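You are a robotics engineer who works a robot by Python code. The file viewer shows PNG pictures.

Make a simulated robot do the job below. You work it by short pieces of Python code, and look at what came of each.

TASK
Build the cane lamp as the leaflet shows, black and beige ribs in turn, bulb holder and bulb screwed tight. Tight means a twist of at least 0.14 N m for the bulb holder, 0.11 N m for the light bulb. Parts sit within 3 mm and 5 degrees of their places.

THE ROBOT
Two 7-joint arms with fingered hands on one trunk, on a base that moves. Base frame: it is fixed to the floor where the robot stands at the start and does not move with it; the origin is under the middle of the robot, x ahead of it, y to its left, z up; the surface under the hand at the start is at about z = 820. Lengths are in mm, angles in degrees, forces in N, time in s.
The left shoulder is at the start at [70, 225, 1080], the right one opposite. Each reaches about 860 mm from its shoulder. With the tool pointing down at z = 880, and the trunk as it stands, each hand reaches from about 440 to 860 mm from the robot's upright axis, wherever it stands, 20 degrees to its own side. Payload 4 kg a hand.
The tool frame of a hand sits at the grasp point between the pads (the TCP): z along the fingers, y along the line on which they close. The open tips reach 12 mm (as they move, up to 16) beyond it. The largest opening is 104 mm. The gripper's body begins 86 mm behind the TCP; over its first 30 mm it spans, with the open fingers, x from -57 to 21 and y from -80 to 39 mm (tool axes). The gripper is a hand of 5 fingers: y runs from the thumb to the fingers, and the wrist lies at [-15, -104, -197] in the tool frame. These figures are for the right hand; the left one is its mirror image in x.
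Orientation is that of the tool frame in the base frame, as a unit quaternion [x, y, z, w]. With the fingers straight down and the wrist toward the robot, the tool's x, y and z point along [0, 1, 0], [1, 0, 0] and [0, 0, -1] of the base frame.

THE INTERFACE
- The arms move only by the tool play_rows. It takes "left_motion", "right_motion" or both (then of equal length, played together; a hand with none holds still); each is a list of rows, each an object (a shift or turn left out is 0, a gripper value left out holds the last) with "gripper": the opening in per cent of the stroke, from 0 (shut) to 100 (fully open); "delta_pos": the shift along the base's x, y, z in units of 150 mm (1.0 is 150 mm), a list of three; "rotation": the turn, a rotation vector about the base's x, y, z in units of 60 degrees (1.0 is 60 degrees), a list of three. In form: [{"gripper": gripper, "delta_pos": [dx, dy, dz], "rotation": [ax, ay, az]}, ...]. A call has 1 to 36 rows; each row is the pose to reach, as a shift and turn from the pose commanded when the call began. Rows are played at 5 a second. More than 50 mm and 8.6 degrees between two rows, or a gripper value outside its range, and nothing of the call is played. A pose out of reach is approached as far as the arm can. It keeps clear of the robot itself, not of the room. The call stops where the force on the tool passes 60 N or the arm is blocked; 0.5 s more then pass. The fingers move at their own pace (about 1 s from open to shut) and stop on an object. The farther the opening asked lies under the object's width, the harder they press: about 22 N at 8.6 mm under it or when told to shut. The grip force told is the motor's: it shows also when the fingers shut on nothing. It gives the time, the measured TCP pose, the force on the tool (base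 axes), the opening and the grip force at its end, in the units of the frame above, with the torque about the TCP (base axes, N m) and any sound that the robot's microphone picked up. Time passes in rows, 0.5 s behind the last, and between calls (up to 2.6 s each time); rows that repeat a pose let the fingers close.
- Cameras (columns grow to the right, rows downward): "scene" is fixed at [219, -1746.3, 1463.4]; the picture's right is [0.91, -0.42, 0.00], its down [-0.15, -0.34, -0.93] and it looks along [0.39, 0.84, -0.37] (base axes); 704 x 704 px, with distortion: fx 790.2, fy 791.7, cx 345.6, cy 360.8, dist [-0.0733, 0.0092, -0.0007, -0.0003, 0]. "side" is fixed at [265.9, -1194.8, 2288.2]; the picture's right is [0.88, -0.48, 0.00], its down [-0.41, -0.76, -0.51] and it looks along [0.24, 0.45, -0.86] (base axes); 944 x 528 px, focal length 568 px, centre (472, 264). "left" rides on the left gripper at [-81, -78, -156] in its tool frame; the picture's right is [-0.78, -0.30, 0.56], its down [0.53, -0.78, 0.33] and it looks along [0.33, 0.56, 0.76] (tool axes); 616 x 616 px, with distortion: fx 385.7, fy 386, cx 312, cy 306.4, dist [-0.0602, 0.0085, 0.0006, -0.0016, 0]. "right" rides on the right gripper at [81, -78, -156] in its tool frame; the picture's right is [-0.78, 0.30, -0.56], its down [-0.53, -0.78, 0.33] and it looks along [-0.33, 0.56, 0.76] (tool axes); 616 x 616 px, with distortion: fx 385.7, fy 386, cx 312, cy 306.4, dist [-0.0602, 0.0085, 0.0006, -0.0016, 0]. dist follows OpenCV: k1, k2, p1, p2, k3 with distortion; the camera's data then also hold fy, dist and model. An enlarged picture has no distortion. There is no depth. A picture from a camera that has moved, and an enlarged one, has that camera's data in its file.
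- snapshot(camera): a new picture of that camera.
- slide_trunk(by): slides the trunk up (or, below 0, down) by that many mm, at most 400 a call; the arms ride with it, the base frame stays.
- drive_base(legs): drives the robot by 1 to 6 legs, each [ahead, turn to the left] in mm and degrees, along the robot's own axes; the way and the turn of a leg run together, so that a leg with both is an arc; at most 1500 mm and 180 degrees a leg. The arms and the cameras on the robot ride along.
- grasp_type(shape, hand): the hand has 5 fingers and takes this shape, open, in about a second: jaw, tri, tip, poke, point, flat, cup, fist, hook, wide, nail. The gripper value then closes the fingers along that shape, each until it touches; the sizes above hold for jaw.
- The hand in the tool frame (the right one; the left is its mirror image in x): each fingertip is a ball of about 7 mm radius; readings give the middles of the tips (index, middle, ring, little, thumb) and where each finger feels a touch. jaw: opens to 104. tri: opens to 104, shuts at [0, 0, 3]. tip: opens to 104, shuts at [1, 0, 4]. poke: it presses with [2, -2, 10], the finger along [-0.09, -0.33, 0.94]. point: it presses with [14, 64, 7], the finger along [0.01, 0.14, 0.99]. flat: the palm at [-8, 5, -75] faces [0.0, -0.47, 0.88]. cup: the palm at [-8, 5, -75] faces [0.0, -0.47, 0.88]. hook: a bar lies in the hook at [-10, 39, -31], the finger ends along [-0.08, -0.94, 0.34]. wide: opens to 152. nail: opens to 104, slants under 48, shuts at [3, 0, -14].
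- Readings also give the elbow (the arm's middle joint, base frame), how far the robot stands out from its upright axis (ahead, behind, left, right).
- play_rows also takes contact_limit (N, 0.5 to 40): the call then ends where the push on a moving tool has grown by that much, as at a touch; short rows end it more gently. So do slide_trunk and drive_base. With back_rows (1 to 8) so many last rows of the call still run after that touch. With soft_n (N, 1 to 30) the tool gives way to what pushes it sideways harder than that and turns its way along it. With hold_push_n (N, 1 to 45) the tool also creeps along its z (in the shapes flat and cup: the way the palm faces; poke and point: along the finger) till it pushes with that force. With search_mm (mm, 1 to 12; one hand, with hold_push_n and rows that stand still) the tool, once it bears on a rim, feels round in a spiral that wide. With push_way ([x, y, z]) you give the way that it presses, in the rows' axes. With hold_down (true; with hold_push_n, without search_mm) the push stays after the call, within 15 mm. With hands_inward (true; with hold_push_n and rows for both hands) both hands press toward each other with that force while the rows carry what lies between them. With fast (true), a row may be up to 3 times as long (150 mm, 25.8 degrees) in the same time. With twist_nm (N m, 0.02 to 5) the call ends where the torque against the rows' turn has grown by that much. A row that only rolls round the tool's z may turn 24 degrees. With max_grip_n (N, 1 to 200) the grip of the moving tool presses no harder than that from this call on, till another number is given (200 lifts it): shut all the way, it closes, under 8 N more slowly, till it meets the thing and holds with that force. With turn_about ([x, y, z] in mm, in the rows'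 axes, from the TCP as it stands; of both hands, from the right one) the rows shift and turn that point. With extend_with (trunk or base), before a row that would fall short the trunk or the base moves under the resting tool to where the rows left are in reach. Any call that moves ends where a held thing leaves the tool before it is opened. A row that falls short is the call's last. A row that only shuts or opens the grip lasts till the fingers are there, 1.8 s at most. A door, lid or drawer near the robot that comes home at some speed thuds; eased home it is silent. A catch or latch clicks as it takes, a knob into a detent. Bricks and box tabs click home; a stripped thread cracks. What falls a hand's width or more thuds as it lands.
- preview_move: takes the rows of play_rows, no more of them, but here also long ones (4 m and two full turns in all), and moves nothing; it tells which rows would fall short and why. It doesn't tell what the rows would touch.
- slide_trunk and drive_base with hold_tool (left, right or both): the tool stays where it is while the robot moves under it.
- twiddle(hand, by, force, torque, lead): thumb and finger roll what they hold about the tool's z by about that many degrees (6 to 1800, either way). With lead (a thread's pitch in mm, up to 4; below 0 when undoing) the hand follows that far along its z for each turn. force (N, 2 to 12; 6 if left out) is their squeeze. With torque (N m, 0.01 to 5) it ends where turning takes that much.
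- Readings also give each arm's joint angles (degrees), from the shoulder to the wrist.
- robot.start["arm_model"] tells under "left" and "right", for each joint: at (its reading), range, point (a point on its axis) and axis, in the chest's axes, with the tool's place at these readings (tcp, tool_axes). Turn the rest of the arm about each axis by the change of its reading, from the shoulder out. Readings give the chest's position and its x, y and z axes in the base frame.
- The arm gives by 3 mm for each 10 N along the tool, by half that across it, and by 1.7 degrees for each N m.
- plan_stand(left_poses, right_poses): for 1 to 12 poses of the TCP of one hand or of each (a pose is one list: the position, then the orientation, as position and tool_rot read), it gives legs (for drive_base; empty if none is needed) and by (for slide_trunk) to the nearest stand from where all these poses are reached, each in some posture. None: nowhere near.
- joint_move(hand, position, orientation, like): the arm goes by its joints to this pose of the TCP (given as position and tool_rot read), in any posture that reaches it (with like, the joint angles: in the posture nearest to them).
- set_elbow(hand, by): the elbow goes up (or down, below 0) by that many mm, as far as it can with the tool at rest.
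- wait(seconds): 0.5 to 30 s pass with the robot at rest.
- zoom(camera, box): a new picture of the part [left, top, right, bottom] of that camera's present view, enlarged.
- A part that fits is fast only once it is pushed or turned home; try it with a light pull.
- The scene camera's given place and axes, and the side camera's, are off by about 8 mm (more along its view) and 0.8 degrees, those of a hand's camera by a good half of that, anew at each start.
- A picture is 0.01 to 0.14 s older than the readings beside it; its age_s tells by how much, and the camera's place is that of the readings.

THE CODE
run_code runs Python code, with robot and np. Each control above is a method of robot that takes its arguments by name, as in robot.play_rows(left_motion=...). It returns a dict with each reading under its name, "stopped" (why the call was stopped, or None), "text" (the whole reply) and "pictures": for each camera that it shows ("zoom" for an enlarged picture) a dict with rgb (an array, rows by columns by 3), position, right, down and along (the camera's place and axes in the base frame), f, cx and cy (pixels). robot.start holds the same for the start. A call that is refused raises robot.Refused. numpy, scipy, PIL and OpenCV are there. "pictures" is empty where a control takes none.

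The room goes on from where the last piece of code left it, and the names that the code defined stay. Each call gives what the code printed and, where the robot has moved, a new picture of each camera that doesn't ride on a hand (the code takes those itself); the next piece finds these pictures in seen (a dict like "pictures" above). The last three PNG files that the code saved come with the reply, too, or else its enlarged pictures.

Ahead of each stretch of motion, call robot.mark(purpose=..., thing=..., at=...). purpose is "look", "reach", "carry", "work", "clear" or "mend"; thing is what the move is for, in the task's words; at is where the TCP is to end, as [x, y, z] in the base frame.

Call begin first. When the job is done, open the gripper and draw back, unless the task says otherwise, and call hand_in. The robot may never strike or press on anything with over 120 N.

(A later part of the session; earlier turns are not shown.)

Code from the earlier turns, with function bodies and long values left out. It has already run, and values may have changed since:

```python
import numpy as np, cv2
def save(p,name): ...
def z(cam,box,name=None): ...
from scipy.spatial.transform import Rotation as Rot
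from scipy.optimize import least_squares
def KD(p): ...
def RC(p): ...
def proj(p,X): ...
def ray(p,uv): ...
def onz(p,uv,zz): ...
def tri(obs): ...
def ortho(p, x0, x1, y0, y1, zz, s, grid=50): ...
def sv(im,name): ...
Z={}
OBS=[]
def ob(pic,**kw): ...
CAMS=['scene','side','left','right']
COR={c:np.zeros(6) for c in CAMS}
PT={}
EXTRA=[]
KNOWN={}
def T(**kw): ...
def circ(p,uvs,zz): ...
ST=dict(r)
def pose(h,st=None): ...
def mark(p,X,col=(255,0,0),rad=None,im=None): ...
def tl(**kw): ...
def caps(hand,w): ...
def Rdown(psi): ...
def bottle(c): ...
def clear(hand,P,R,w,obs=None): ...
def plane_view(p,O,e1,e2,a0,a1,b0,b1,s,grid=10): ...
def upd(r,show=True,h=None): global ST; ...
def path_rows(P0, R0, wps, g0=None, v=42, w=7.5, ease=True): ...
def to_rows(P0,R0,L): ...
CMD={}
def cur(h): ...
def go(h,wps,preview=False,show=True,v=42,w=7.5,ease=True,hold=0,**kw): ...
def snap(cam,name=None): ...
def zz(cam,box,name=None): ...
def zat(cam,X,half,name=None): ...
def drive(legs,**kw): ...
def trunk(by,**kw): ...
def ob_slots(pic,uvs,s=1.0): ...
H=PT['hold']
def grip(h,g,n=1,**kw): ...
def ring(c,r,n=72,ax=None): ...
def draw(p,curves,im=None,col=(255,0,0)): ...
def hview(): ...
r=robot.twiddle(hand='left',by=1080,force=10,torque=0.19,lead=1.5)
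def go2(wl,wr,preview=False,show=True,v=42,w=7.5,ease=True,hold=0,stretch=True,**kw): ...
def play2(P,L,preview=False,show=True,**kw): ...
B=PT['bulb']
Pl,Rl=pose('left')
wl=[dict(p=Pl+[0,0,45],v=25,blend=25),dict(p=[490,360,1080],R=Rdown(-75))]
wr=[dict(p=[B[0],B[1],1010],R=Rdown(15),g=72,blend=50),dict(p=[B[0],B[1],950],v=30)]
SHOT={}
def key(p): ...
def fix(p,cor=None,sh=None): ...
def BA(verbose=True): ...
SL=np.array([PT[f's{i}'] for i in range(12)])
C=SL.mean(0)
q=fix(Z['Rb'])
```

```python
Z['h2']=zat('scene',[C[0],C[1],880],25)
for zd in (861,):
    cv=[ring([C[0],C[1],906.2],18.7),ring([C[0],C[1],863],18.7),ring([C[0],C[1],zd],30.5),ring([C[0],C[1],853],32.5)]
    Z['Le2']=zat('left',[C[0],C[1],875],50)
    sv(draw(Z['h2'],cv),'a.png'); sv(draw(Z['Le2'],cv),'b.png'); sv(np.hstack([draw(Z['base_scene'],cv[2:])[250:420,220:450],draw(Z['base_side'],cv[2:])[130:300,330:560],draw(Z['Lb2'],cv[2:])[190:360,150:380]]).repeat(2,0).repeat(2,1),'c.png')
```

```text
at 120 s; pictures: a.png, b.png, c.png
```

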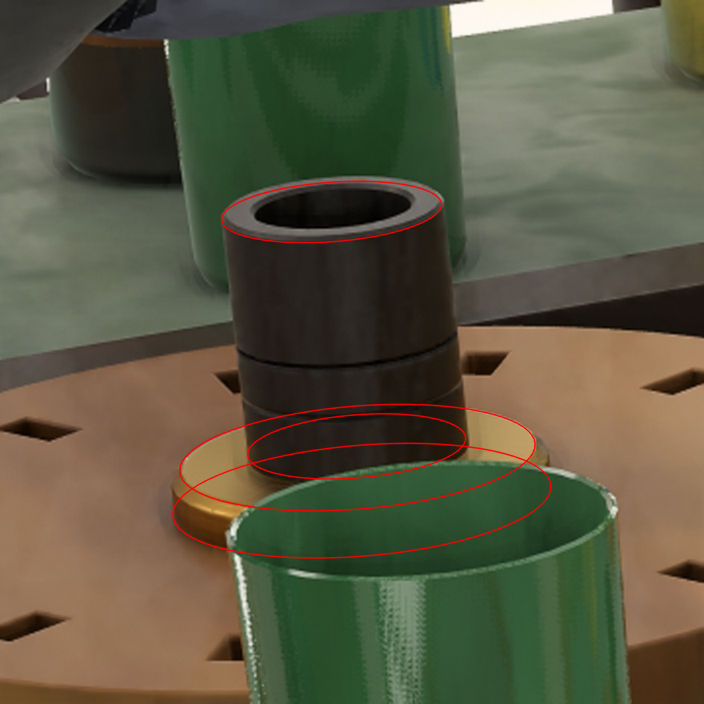

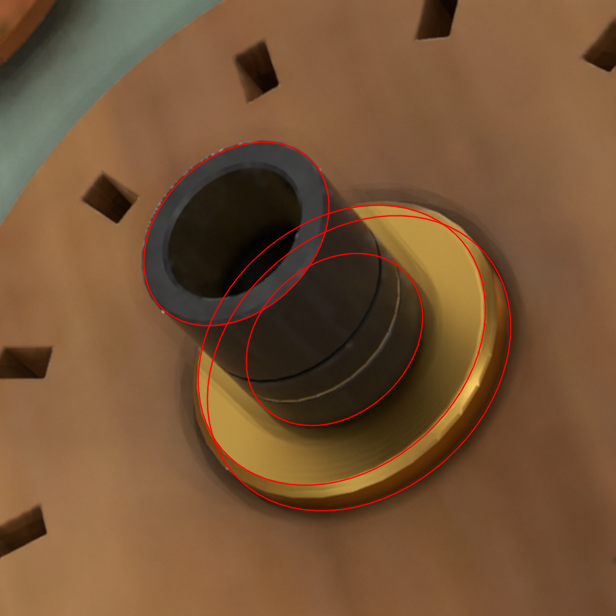

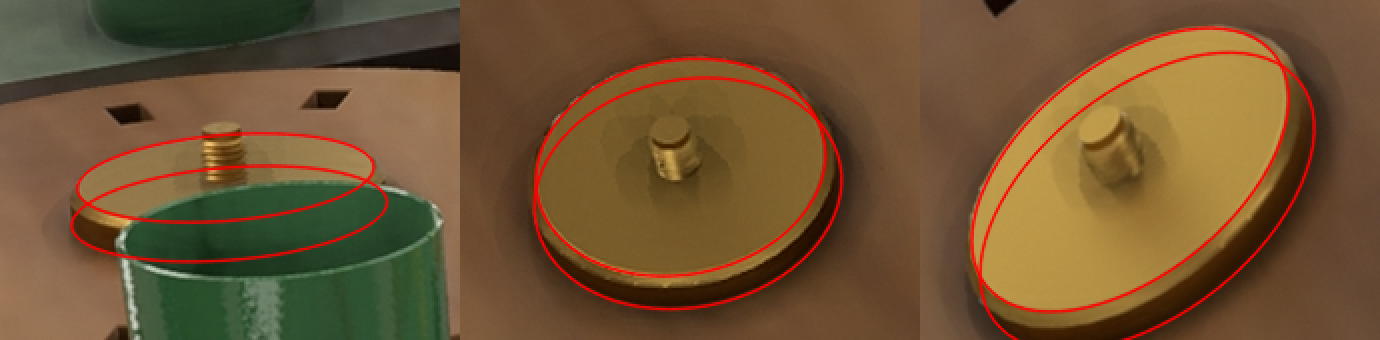

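```python
p=Z['h2']; 
def crop(im,box,s=4): return cv2.resize(im[box[1]:box[3],box[0]:box[2]],None,fx=s,fy=s,interpolation=cv2.INTER_CUBIC)
def gam(im,g=0.55): return (255*(im/255.)**g).astype(np.uint8)
a=crop(gam(p['rgb']),(200,390,500,510),4)
b=crop(gam(draw(p,[ring([C[0],C[1],861],18.7),ring([C[0],C[1],863],18.7)])),(200,390,500,510),4)
sv(np.vstack([a,b]),'a.png')
p=Z['base_scene']; 
sv(np.hstack([crop(gam(p['rgb']),(350,100,450,235),6),crop(gam(draw(p,[ring([H[0],H[1],864.1],18.7),ring([H[0],H[1],820.9],18.7)])),(350,100,450,235),6)]),'b.png')
```

```text
at 120 s; pictures: a.png, b.png
```

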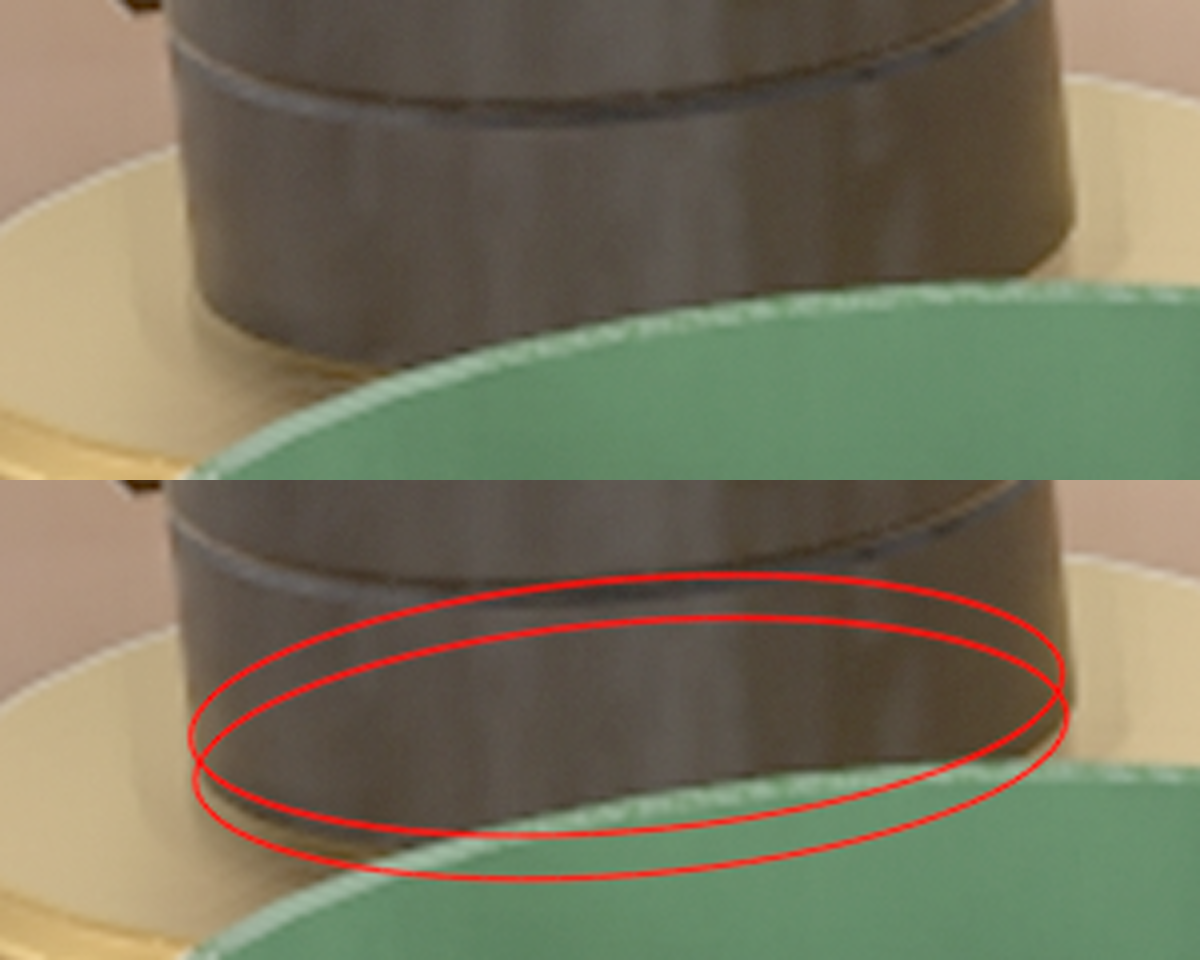

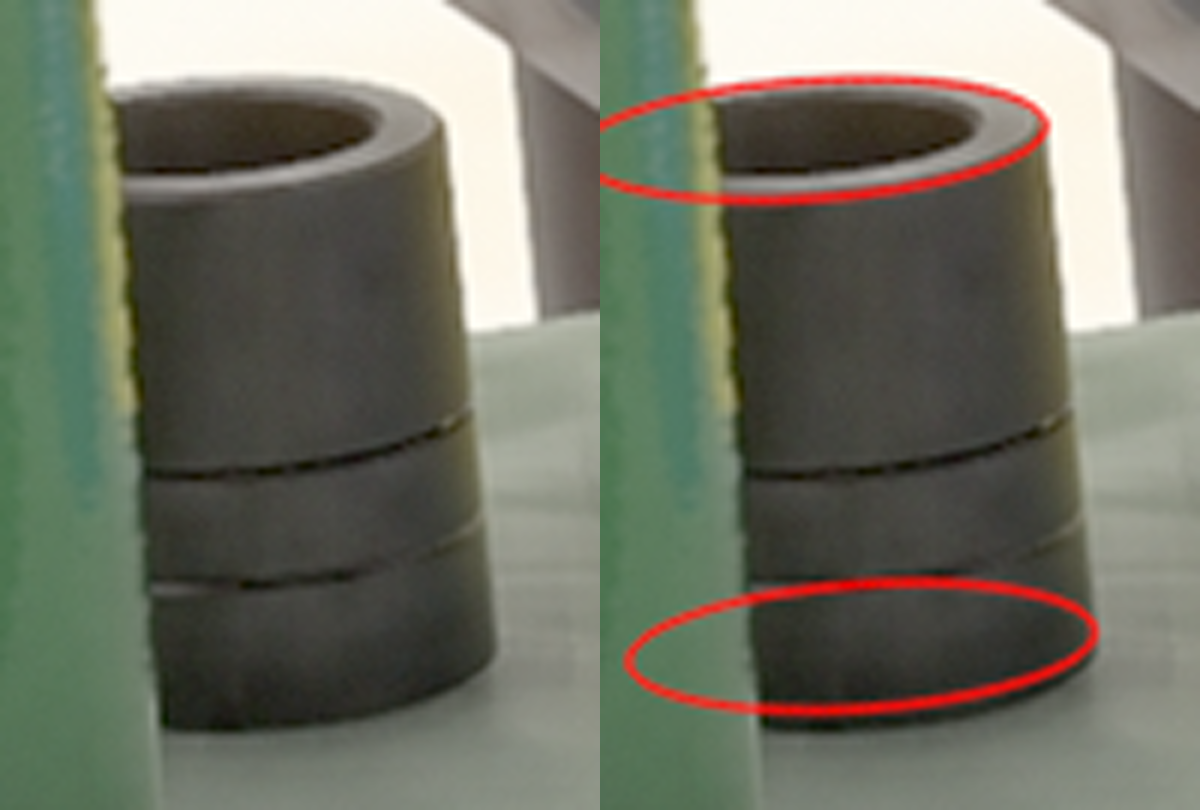

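```python
B=PT['bulb']
go('right',[dict(p=[B[0]-0.5,B[1],890.5])],v=20)
r=grip('right',0,max_grip_n=11)
Z['Rc']=zat('right',B,110,'a.png'); Z['b_scene']=zat('scene',B,55,'b.png'); print(ST['right_elbow'])
```

```text
time: 121.4 | right_position: [736.5, -346.1, 890.0] | right_tool_rot: [0.609, 0.793, 0.001, -0.002] | right_wrist_force: [-0.2, -0.3, 1.5] | right_moment: [0.0, -0.01, 0.02] | right_grip_width: 71.9 | right_grasp_force: 0.0 | right_touch: [-, [-7.6, 1.6, -23.7], -, -, -] | right_joint angles: [56.6, 61.4, -69.4, 89.2, -114.8, 44.7, -164.1] | right joints allow a turn about the tool's z of: [170.0, 0.0] | robot x, y, heading: [140.5, -0.5, -0.2]
time: 123.1 | right_position: [736.3, -346.2, 889.6] | right_tool_rot: [0.609, 0.793, 0.0, -0.002] | right_wrist_force: [-0.1, -0.9, -0.7] | right_mean force: [-0.03, -0.05, 0.52] | right_moment: [-0.01, -0.02, 0.0] | right_grip_width: 49.1 | right_grasp_force: 11.1 | right_touch: [[0.6, 25.8, 3.4], -, -, -, [0.0, -29.3, 3.3]] | right_joint angles: [56.6, 61.4, -69.4, 89.2, -114.8, 44.7, -164.1] | right joints allow a turn about the tool's z of: [170.0, 0.0] | robot x, y, heading: [140.5, -0.5, -0.2]
[1.1, 29.2, 4.6] [-0.1, -34.1, 3.3]
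[356.2, -503.2, 1146.3]
at 123 s; pictures: scene, side, a.png, b.png
```

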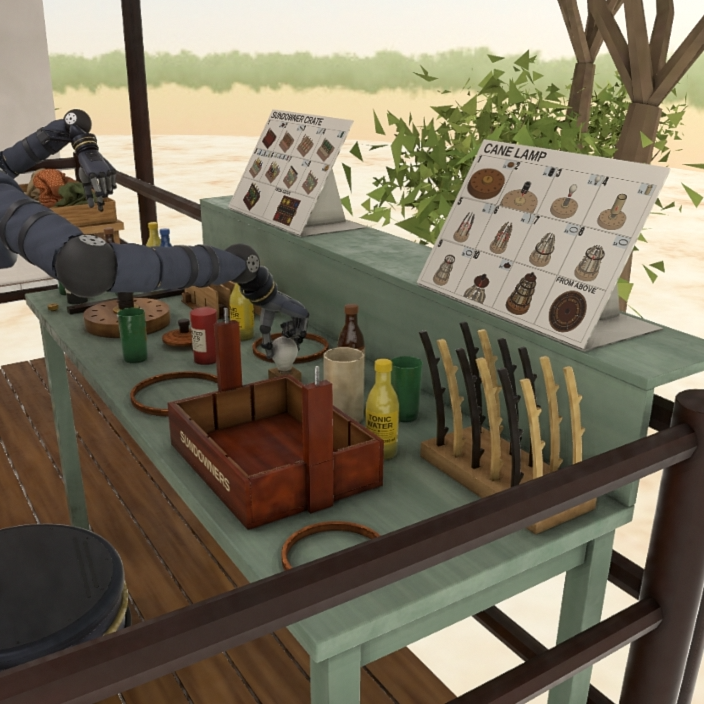

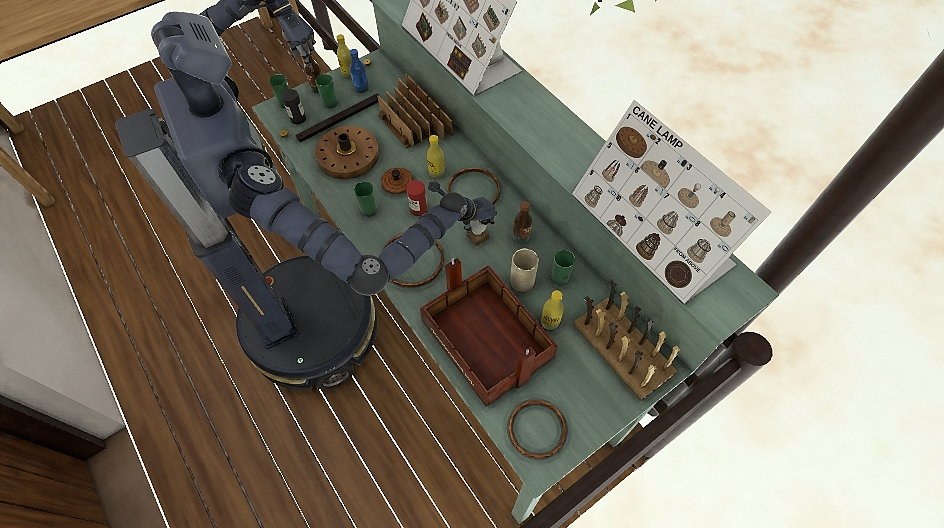

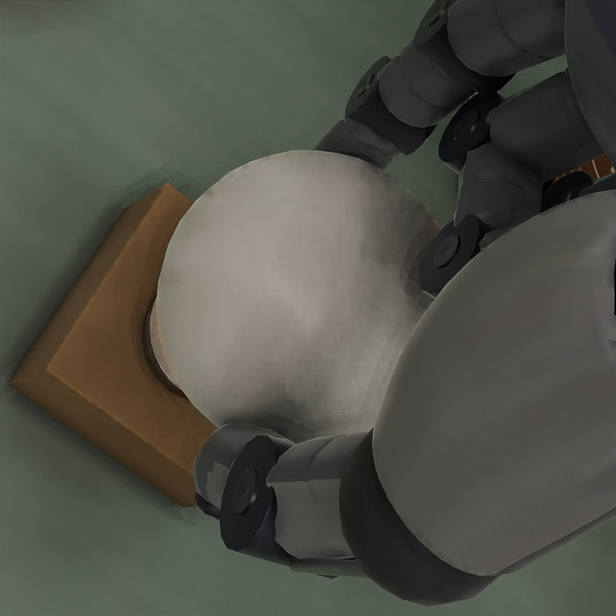

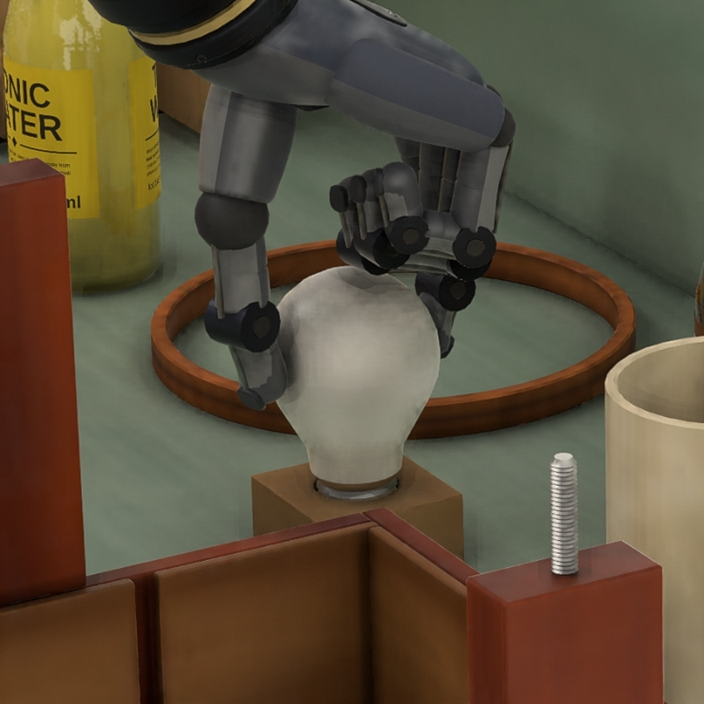

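```python
robot.mark(purpose='carry',thing='light bulb',at=[C[0],C[1],965])
Rb=Rdown(40); tgt=np.array([C[0],C[1]+0.3,988])+1.7*Rb[:,1]
wp=[dict(p=[B[0]-0.5,B[1],930],v=15,blend=8),dict(p=[B[0]-10,B[1]+20,1030],blend=50),dict(p=tgt+[15,-40,35],R=Rb,blend=40),dict(p=tgt,v=25)]
r=go('right',wp,preview=True)
if 'every row is in reach' in r['text']:
    go('right',wp); print(ST['right_elbow'])
    Z['b_left']=zat('left',[C[0],C[1],935],85,'a.png'); Z['b_scene']=zat('scene',[C[0],C[1],945],38,'b.png'); Z['b_right']=zat('right',[C[0],C[1],930],110,'c.png')
```

```text
20 rows; every row is in reach
right fingertips at the last pose, as now bent (base frame): [[535.0, 175.0, 985.0], [515.0, 146.0, 1043.0], [522.0, 132.0, 1050.0], [529.0, 122.0, 1056.0], [486.0, 133.0, 986.0]]
time: 127.7 | right_position: [511.8, 154.7, 987.9] | right_tool_rot: [0.424, 0.905, -0.001, 0.002] | right_wrist_force: [0.7, -0.8, -1.1] | right_moment: [-0.01, 0.01, -0.05] | right_grip_width: 48.0 | right_grasp_force: 10.6 | right_touch: [[0.6, 25.7, 3.3], -, -, -, [-0.6, -29.7, 3.6]] | right_joint angles: [71.6, 2.2, -84.6, 113.8, -139.7, 87.3, -113.2] | right joints allow a turn about the tool's z of: [80.0, -50.0] | robot x, y, heading: [140.5, -0.5, -0.2]
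[522.6, -218.7, 1130.8]
at 128 s; pictures: scene, side, a.png, b.png, c.png
```

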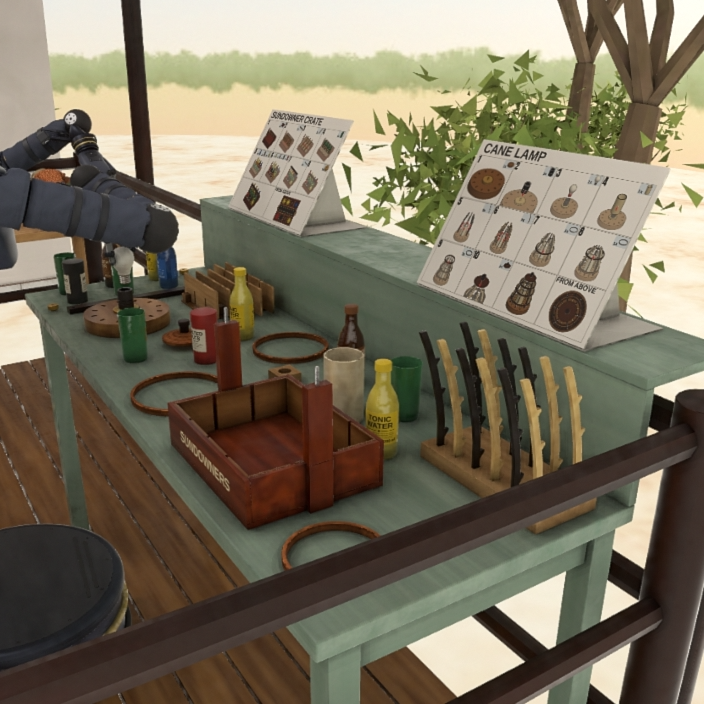

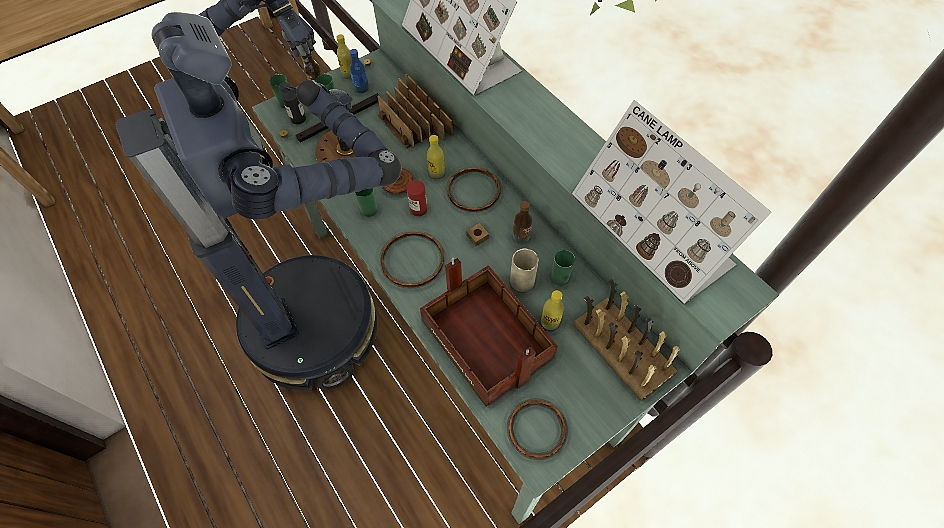

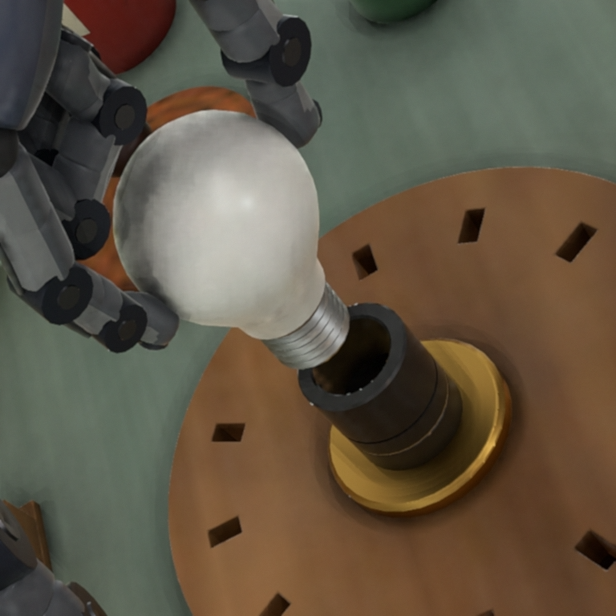

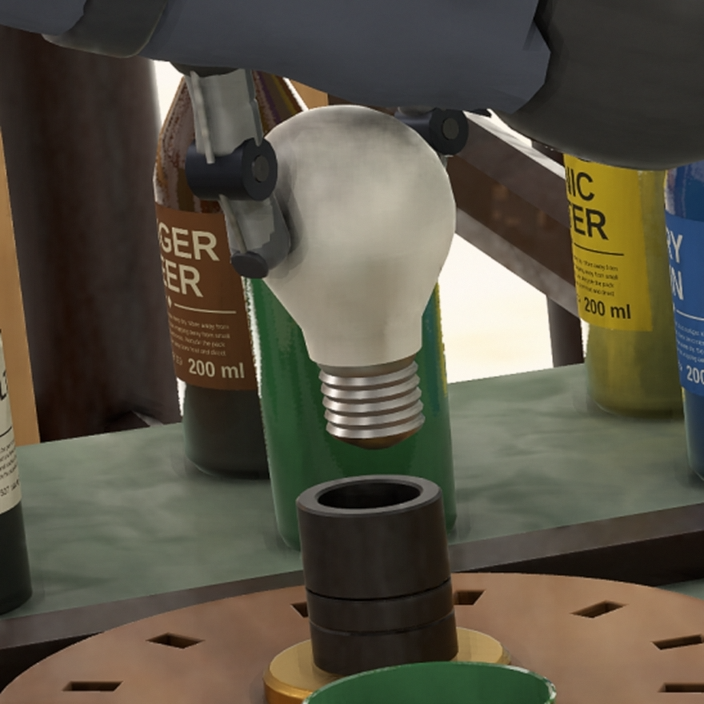

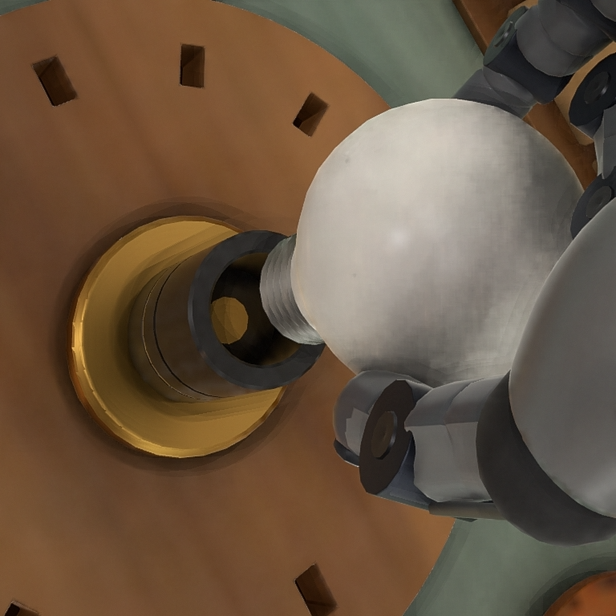

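```python
ob_slots('b_right',[(54.5,80.5),(192.5,65),(310.5,114)],1.5); ob('b_right',hold2=(262,310,2))
ob_slots('b_left',[(471.5,226),(576,242),(364.5,261.5),(228.5,433),(225,531.5)],1.2); ob('b_left',hold2=(349,357,2))
s=BA(); SL=np.array([PT[f's{i}'] for i in range(12)]); C=SL.mean(0); print(C,PT['hold2'])
def bview(dx,dy,z0):
    c=np.array([C[0]+dx,C[1]+dy,0]); cv=[ring(c+[0,0,z0],12.6),ring(c+[0,0,z0+17],12.8),ring([C[0],C[1],906.4],13.3)]
    for n,k in zip('abc',('b_left','b_scene','b_right')): sv(mark(Z[k],c+[0,0,z0+63],rad=27.6,im=draw(Z[k],cv)),n+'.png')
bview(0,0,923.5)
```

```text
cost 39.9 n 247
scene [5.53, 1.63, 4.2, -0.08, 0.28, 0.01]
side [-0.32, 0.17, -2.77, -0.02, -0.22, 0.25]
left [-0.48, 0.33, -6.19, 0.21, -0.25, 0.08]
right [1.76, -1.37, -6.72, -0.05, -0.3, -0.01]
outliers [('side', 'blkNR', [-0.3, 3.2]), ('left', 'blkNL', [-3.2, -0.4])]
[510.  153.6 853.1] [510.1 153.6 906.4]
at 128 s; pictures: a.png, b.png, c.png
```

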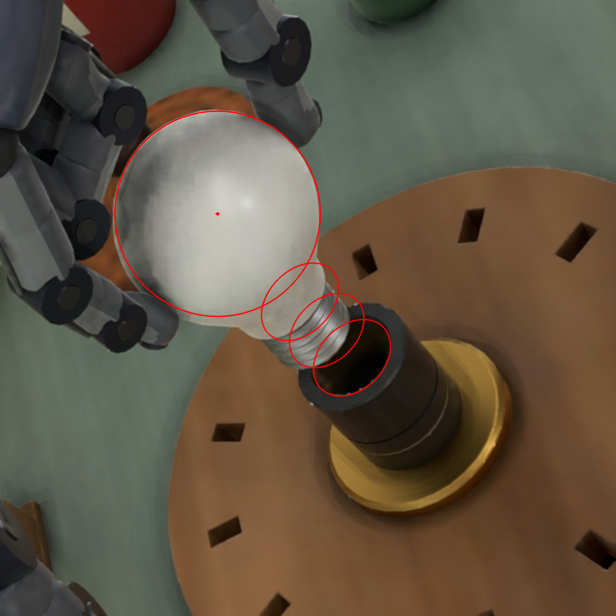

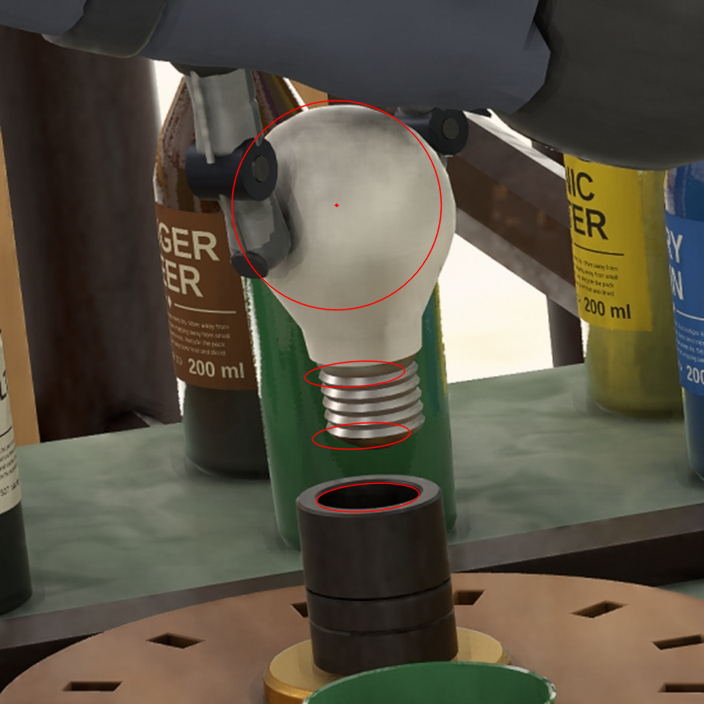

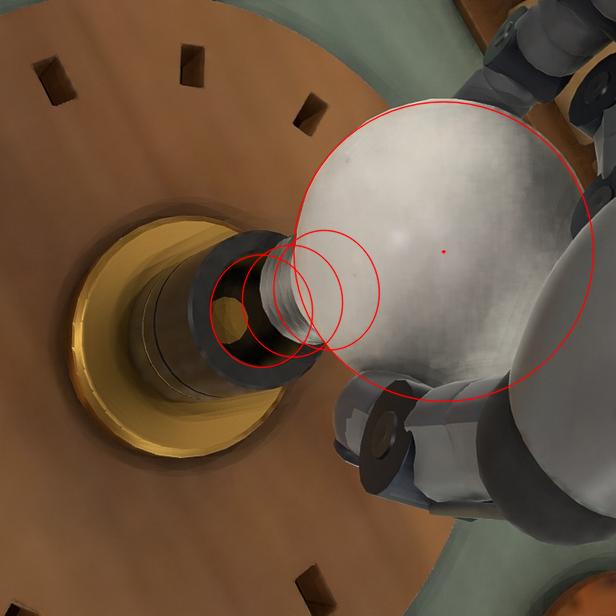

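```python
e,er=T(b_scene=(375,431),b_left=(312,333),b_right=(311,290)); print(e,er)
g,er=T(b_scene=(351,208),b_left=(216,217),b_right=(446,244)); print(g,er)
ax=(g-e)/np.linalg.norm(g-e); print('tilt',np.degrees(ax[:2]))
cv=[ring(e,12.6,ax=ax),ring(e+ax*17,12.9,ax=ax),ring([C[0],C[1],906.4],13.3)]
for n,k in zip('abc',('b_left','b_scene','b_right')): sv(mark(Z[k],g,rad=27.6,im=draw(Z[k],cv)),n+'.png')
P,R=pose('right'); print((g-P)@R,(e-P)@R,ST['right_fingertips'])
```

```text
[514.1 153.6 924.6] [0.4, 0.3, 0.5]
[512.4 153.7 985.1] [1.3, 1.3, 0.7]
tilt [-1.6  0.1]
[-1.1 -0.2  2.8] [-2.   1.1 63.3] [[0.3, 29.3, 3.7], [-9.3, -2.5, -59.1], [-25.4, -4.4, -65.7], [-36.6, -5.4, -70.8], [-0.1, -34.1, 3.3]]
at 128 s; pictures: a.png, b.png, c.png
```

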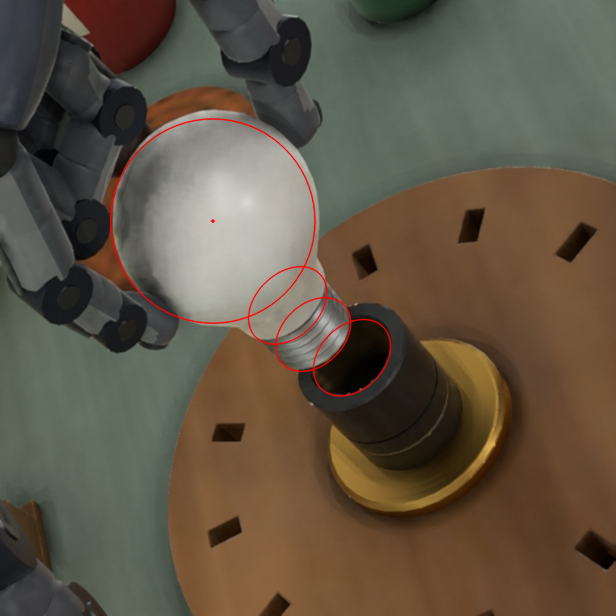

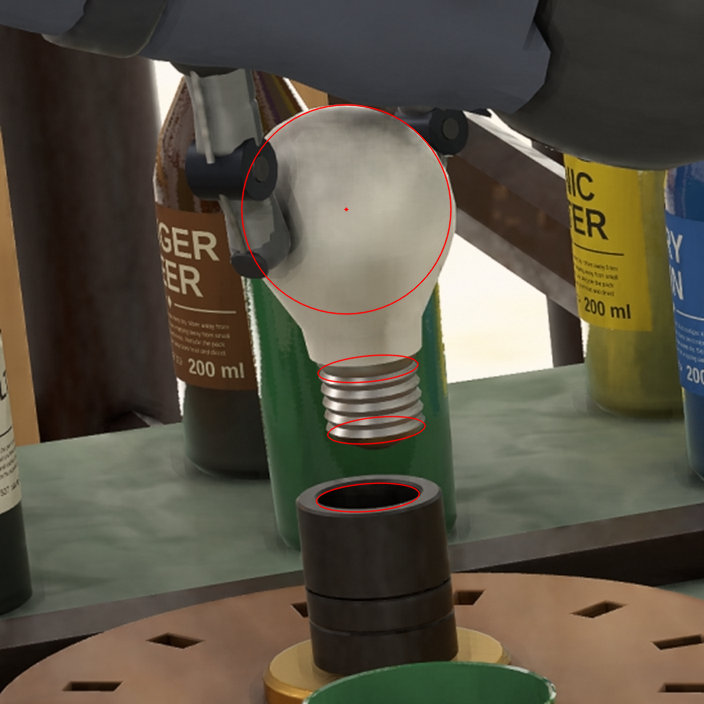

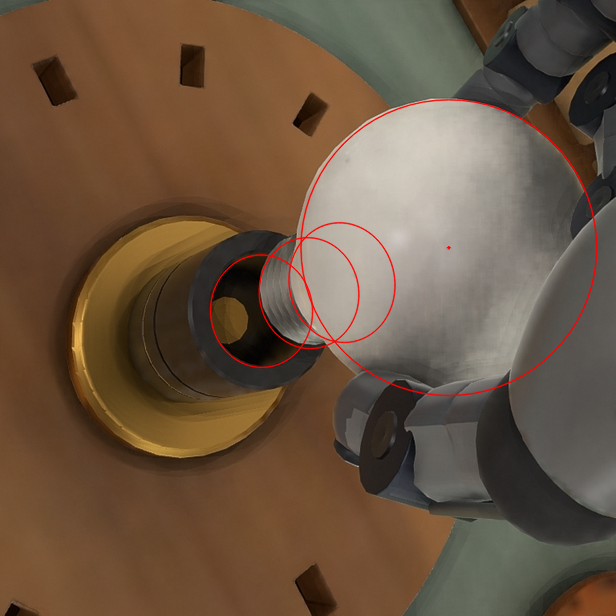

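```python
P0,R0=cur('right'); p1=P0+[-3.9,0,-10]
go('right',[dict(p=p1,v=5,blend=2),dict(p=p1+[0,0,-24],v=3)],ease=False,contact_limit=4)
def bview():
    Z['b_left']=zat('left',[C[0],C[1],925],70); Z['b_scene']=zat('scene',[C[0],C[1],930],36)
    P,R=pose('right'); c=np.array([C[0],C[1],0])
    cv=[ring(c+[0,0,P[2]-63.3+17],12.9),ring([C[0],C[1],906.4],18.7)]+[ring(s_,1.5) for s_ in SL]
    for n,k in zip('ab',('b_left','b_scene')): sv(mark(Z[k],c+[0,0,P[2]-2],rad=28,im=draw(Z[k],cv)),n+'.png')
bview()
```

```text
time: 130.4 | right_position: [509.7, 155.2, 960.1] | right_tool_rot: [0.424, 0.905, 0.0, 0.002] | right_wrist_force: [2.9, 0.3, -2.2] | right_moment: [0.04, -0.01, 0.02] | right_grip_width: 48.0 | right_grasp_force: 10.8 | right_touch: [[-0.2, 25.6, 2.2], -, -, -, [-1.3, -28.9, 0.1]] | right_joint angles: [69.6, 2.6, -88.1, 113.2, -143.0, 84.9, -112.0] | right joints allow a turn about the tool's z of: [70.0, -50.0] | robot x, y, heading: [140.5, -0.5, -0.2] | stopped in row 11 (right hand): the force on the tool changed by as much as was asked; the commanded pose now lies on the row's line, as far along as the tool got
STOPPED: stopped in row 11 (right hand): the force on the tool changed by as much as was asked; the commanded pose now lies on the row's line, as far along as the tool got
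at 130 s; pictures: scene, side, a.png, b.png
```

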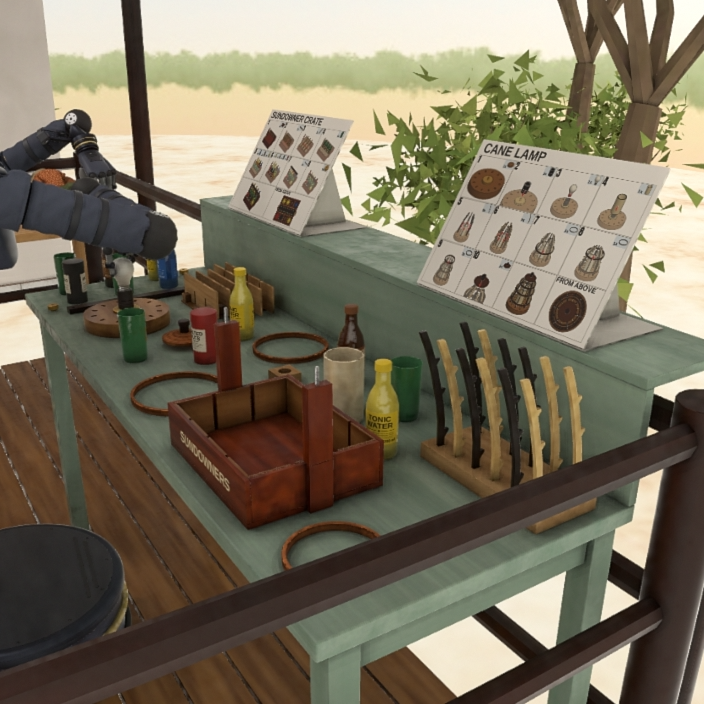

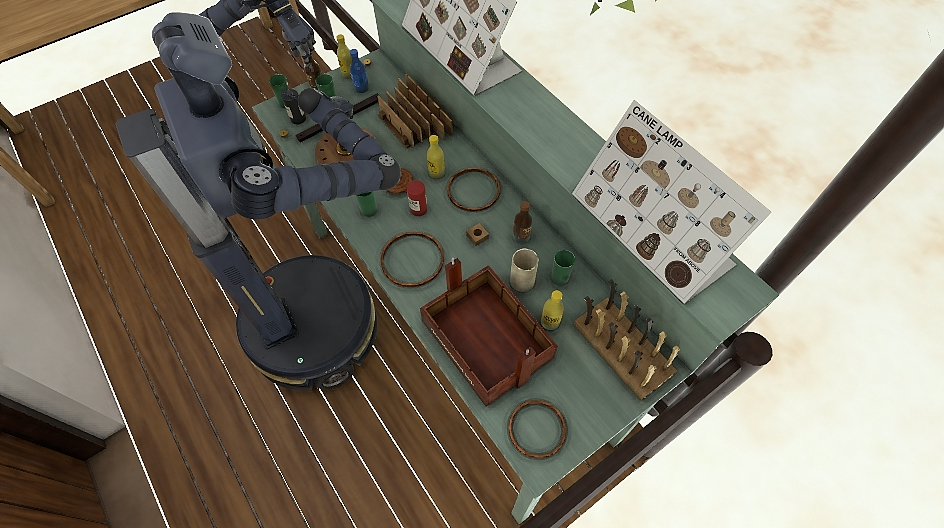

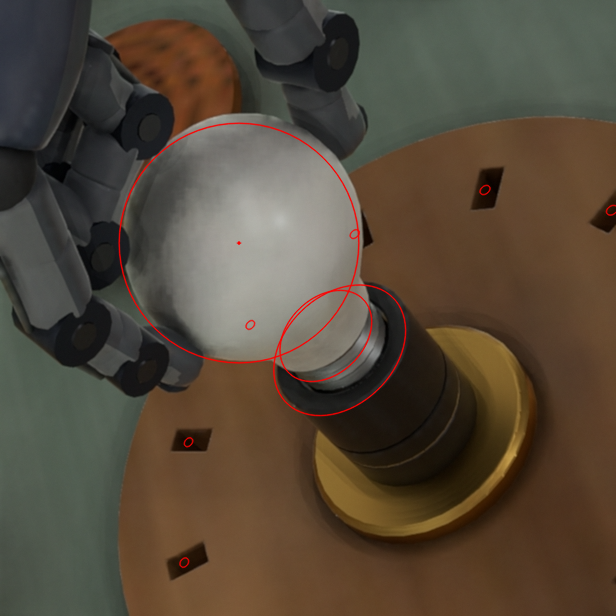

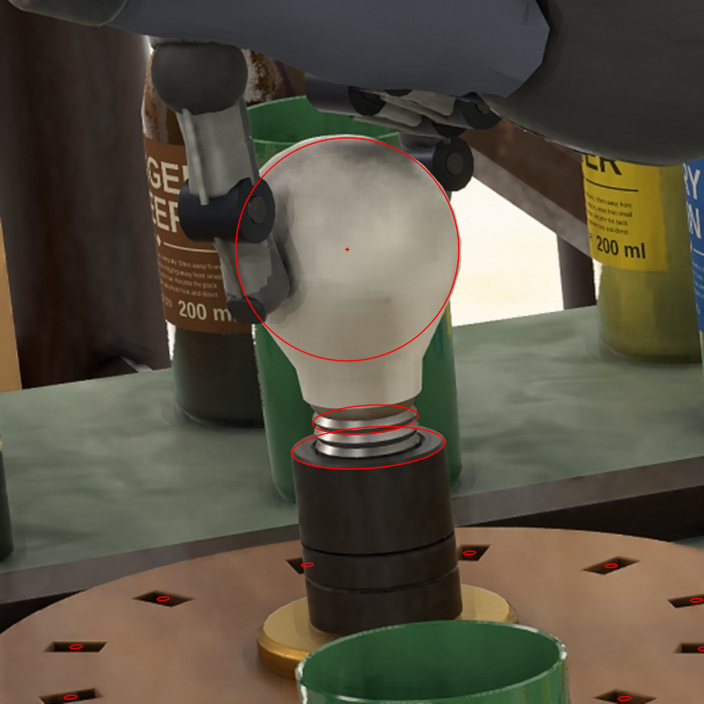

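```python
robot.mark(purpose='work',thing='light bulb',at=[C[0],C[1],952])
Z['b0']=Z['b_scene']
r=robot.twiddle(hand='right',by=360,force=7,torque=0.16,lead=3.2); CMD.pop('right',None); upd(r,True,'right')
bview()
```

```text
time: 152.8 | right_position: [508.5, 155.2, 958.3] | right_tool_rot: [0.424, 0.905, -0.001, 0.002] | right_wrist_force: [-0.1, 0.3, 0.5] | right_moment: [-0.02, 0.01, -0.02] | right_grip_width: 68.3 | right_grasp_force: 0.1 | right_joint angles: [69.4, 2.7, -88.4, 113.2, -143.3, 84.6, -112.0] | robot x, y, heading: [140.5, -0.5, -0.2] | fingers rolled: 361.0 | strokes: 11
at 153 s; pictures: scene, side, a.png, b.png
```

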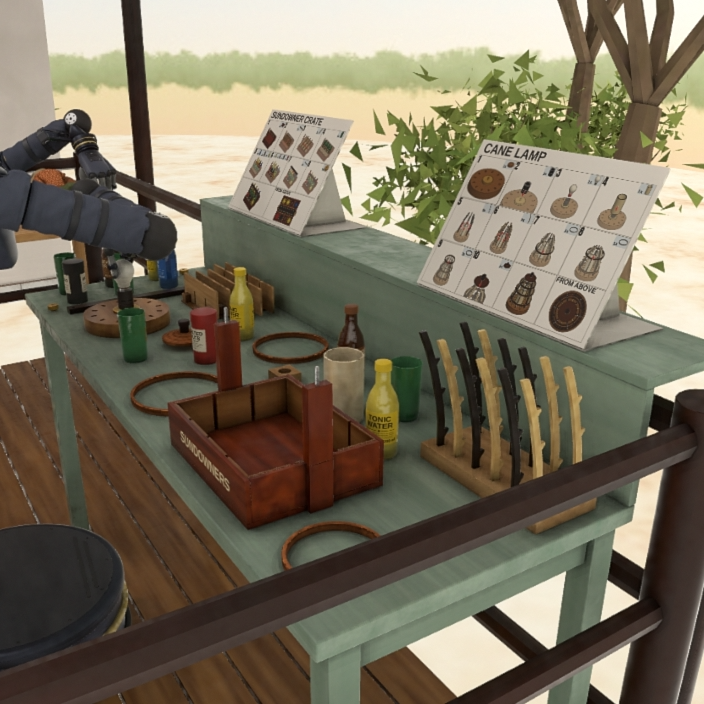

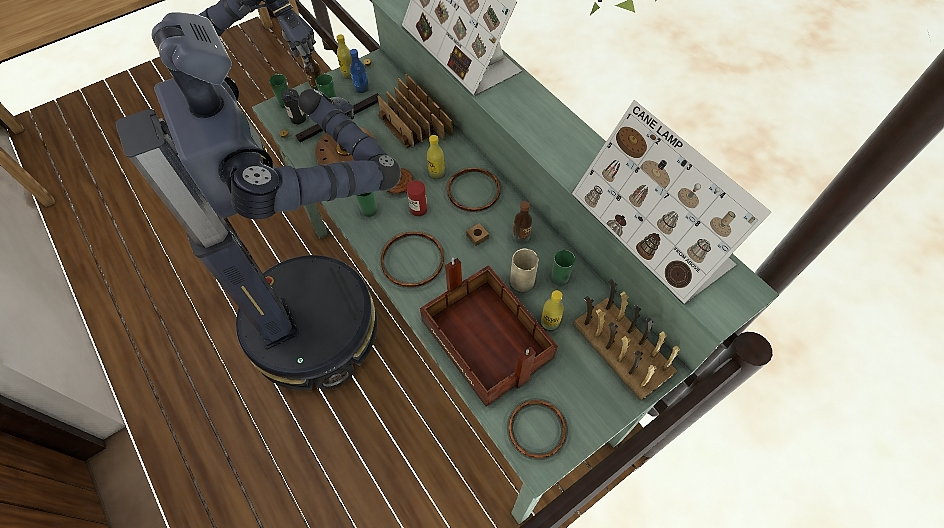

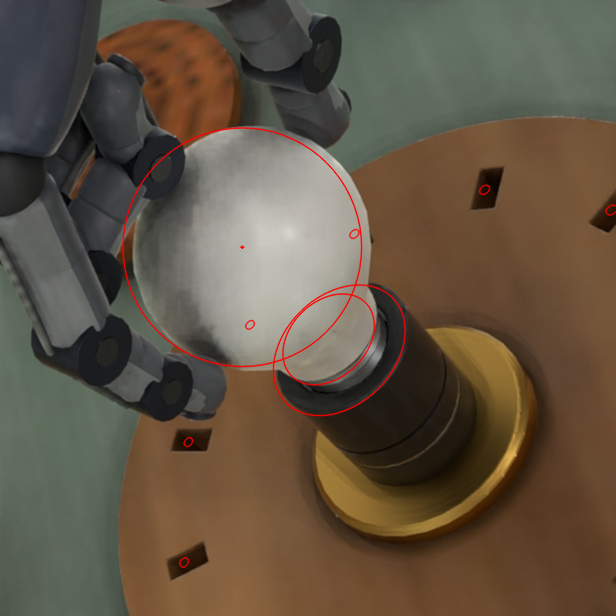

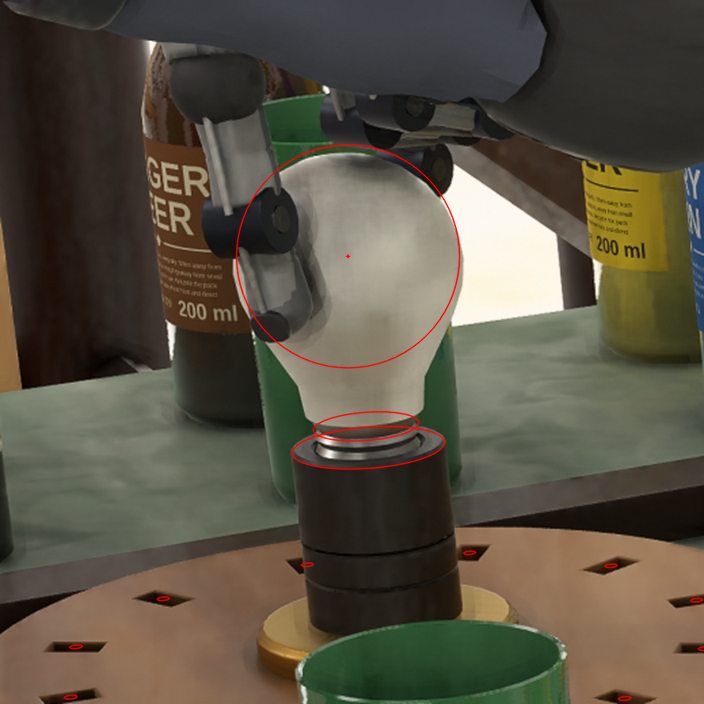

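```python
Z['b1']=Z['b_scene']
r=robot.twiddle(hand='right',by=900,force=8,torque=0.16,lead=3.8); CMD.pop('right',None); upd(r,True,'right')
bview()
```

```text
time: 181.6 | right_position: [509.6, 156.0, 954.6] | right_tool_rot: [0.424, 0.906, 0.0, 0.001] | right_wrist_force: [0.9, 0.0, -0.4] | right_mean force: [0.3, 0.31, 0.35] | right_moment: [0.0, 0.01, -0.01] | right_grip_width: 61.5 | right_grasp_force: 0.0 | right_joint angles: [69.1, 2.8, -88.9, 112.9, -143.7, 84.1, -111.9] | robot x, y, heading: [140.5, -0.5, -0.2] | fingers rolled: 469.0 | strokes: 13 | stopped: the twist at the wrist rose to the torque asked for
STOPPED: the twist at the wrist rose to the torque asked for
at 182 s; pictures: scene, side, a.png, b.png
```

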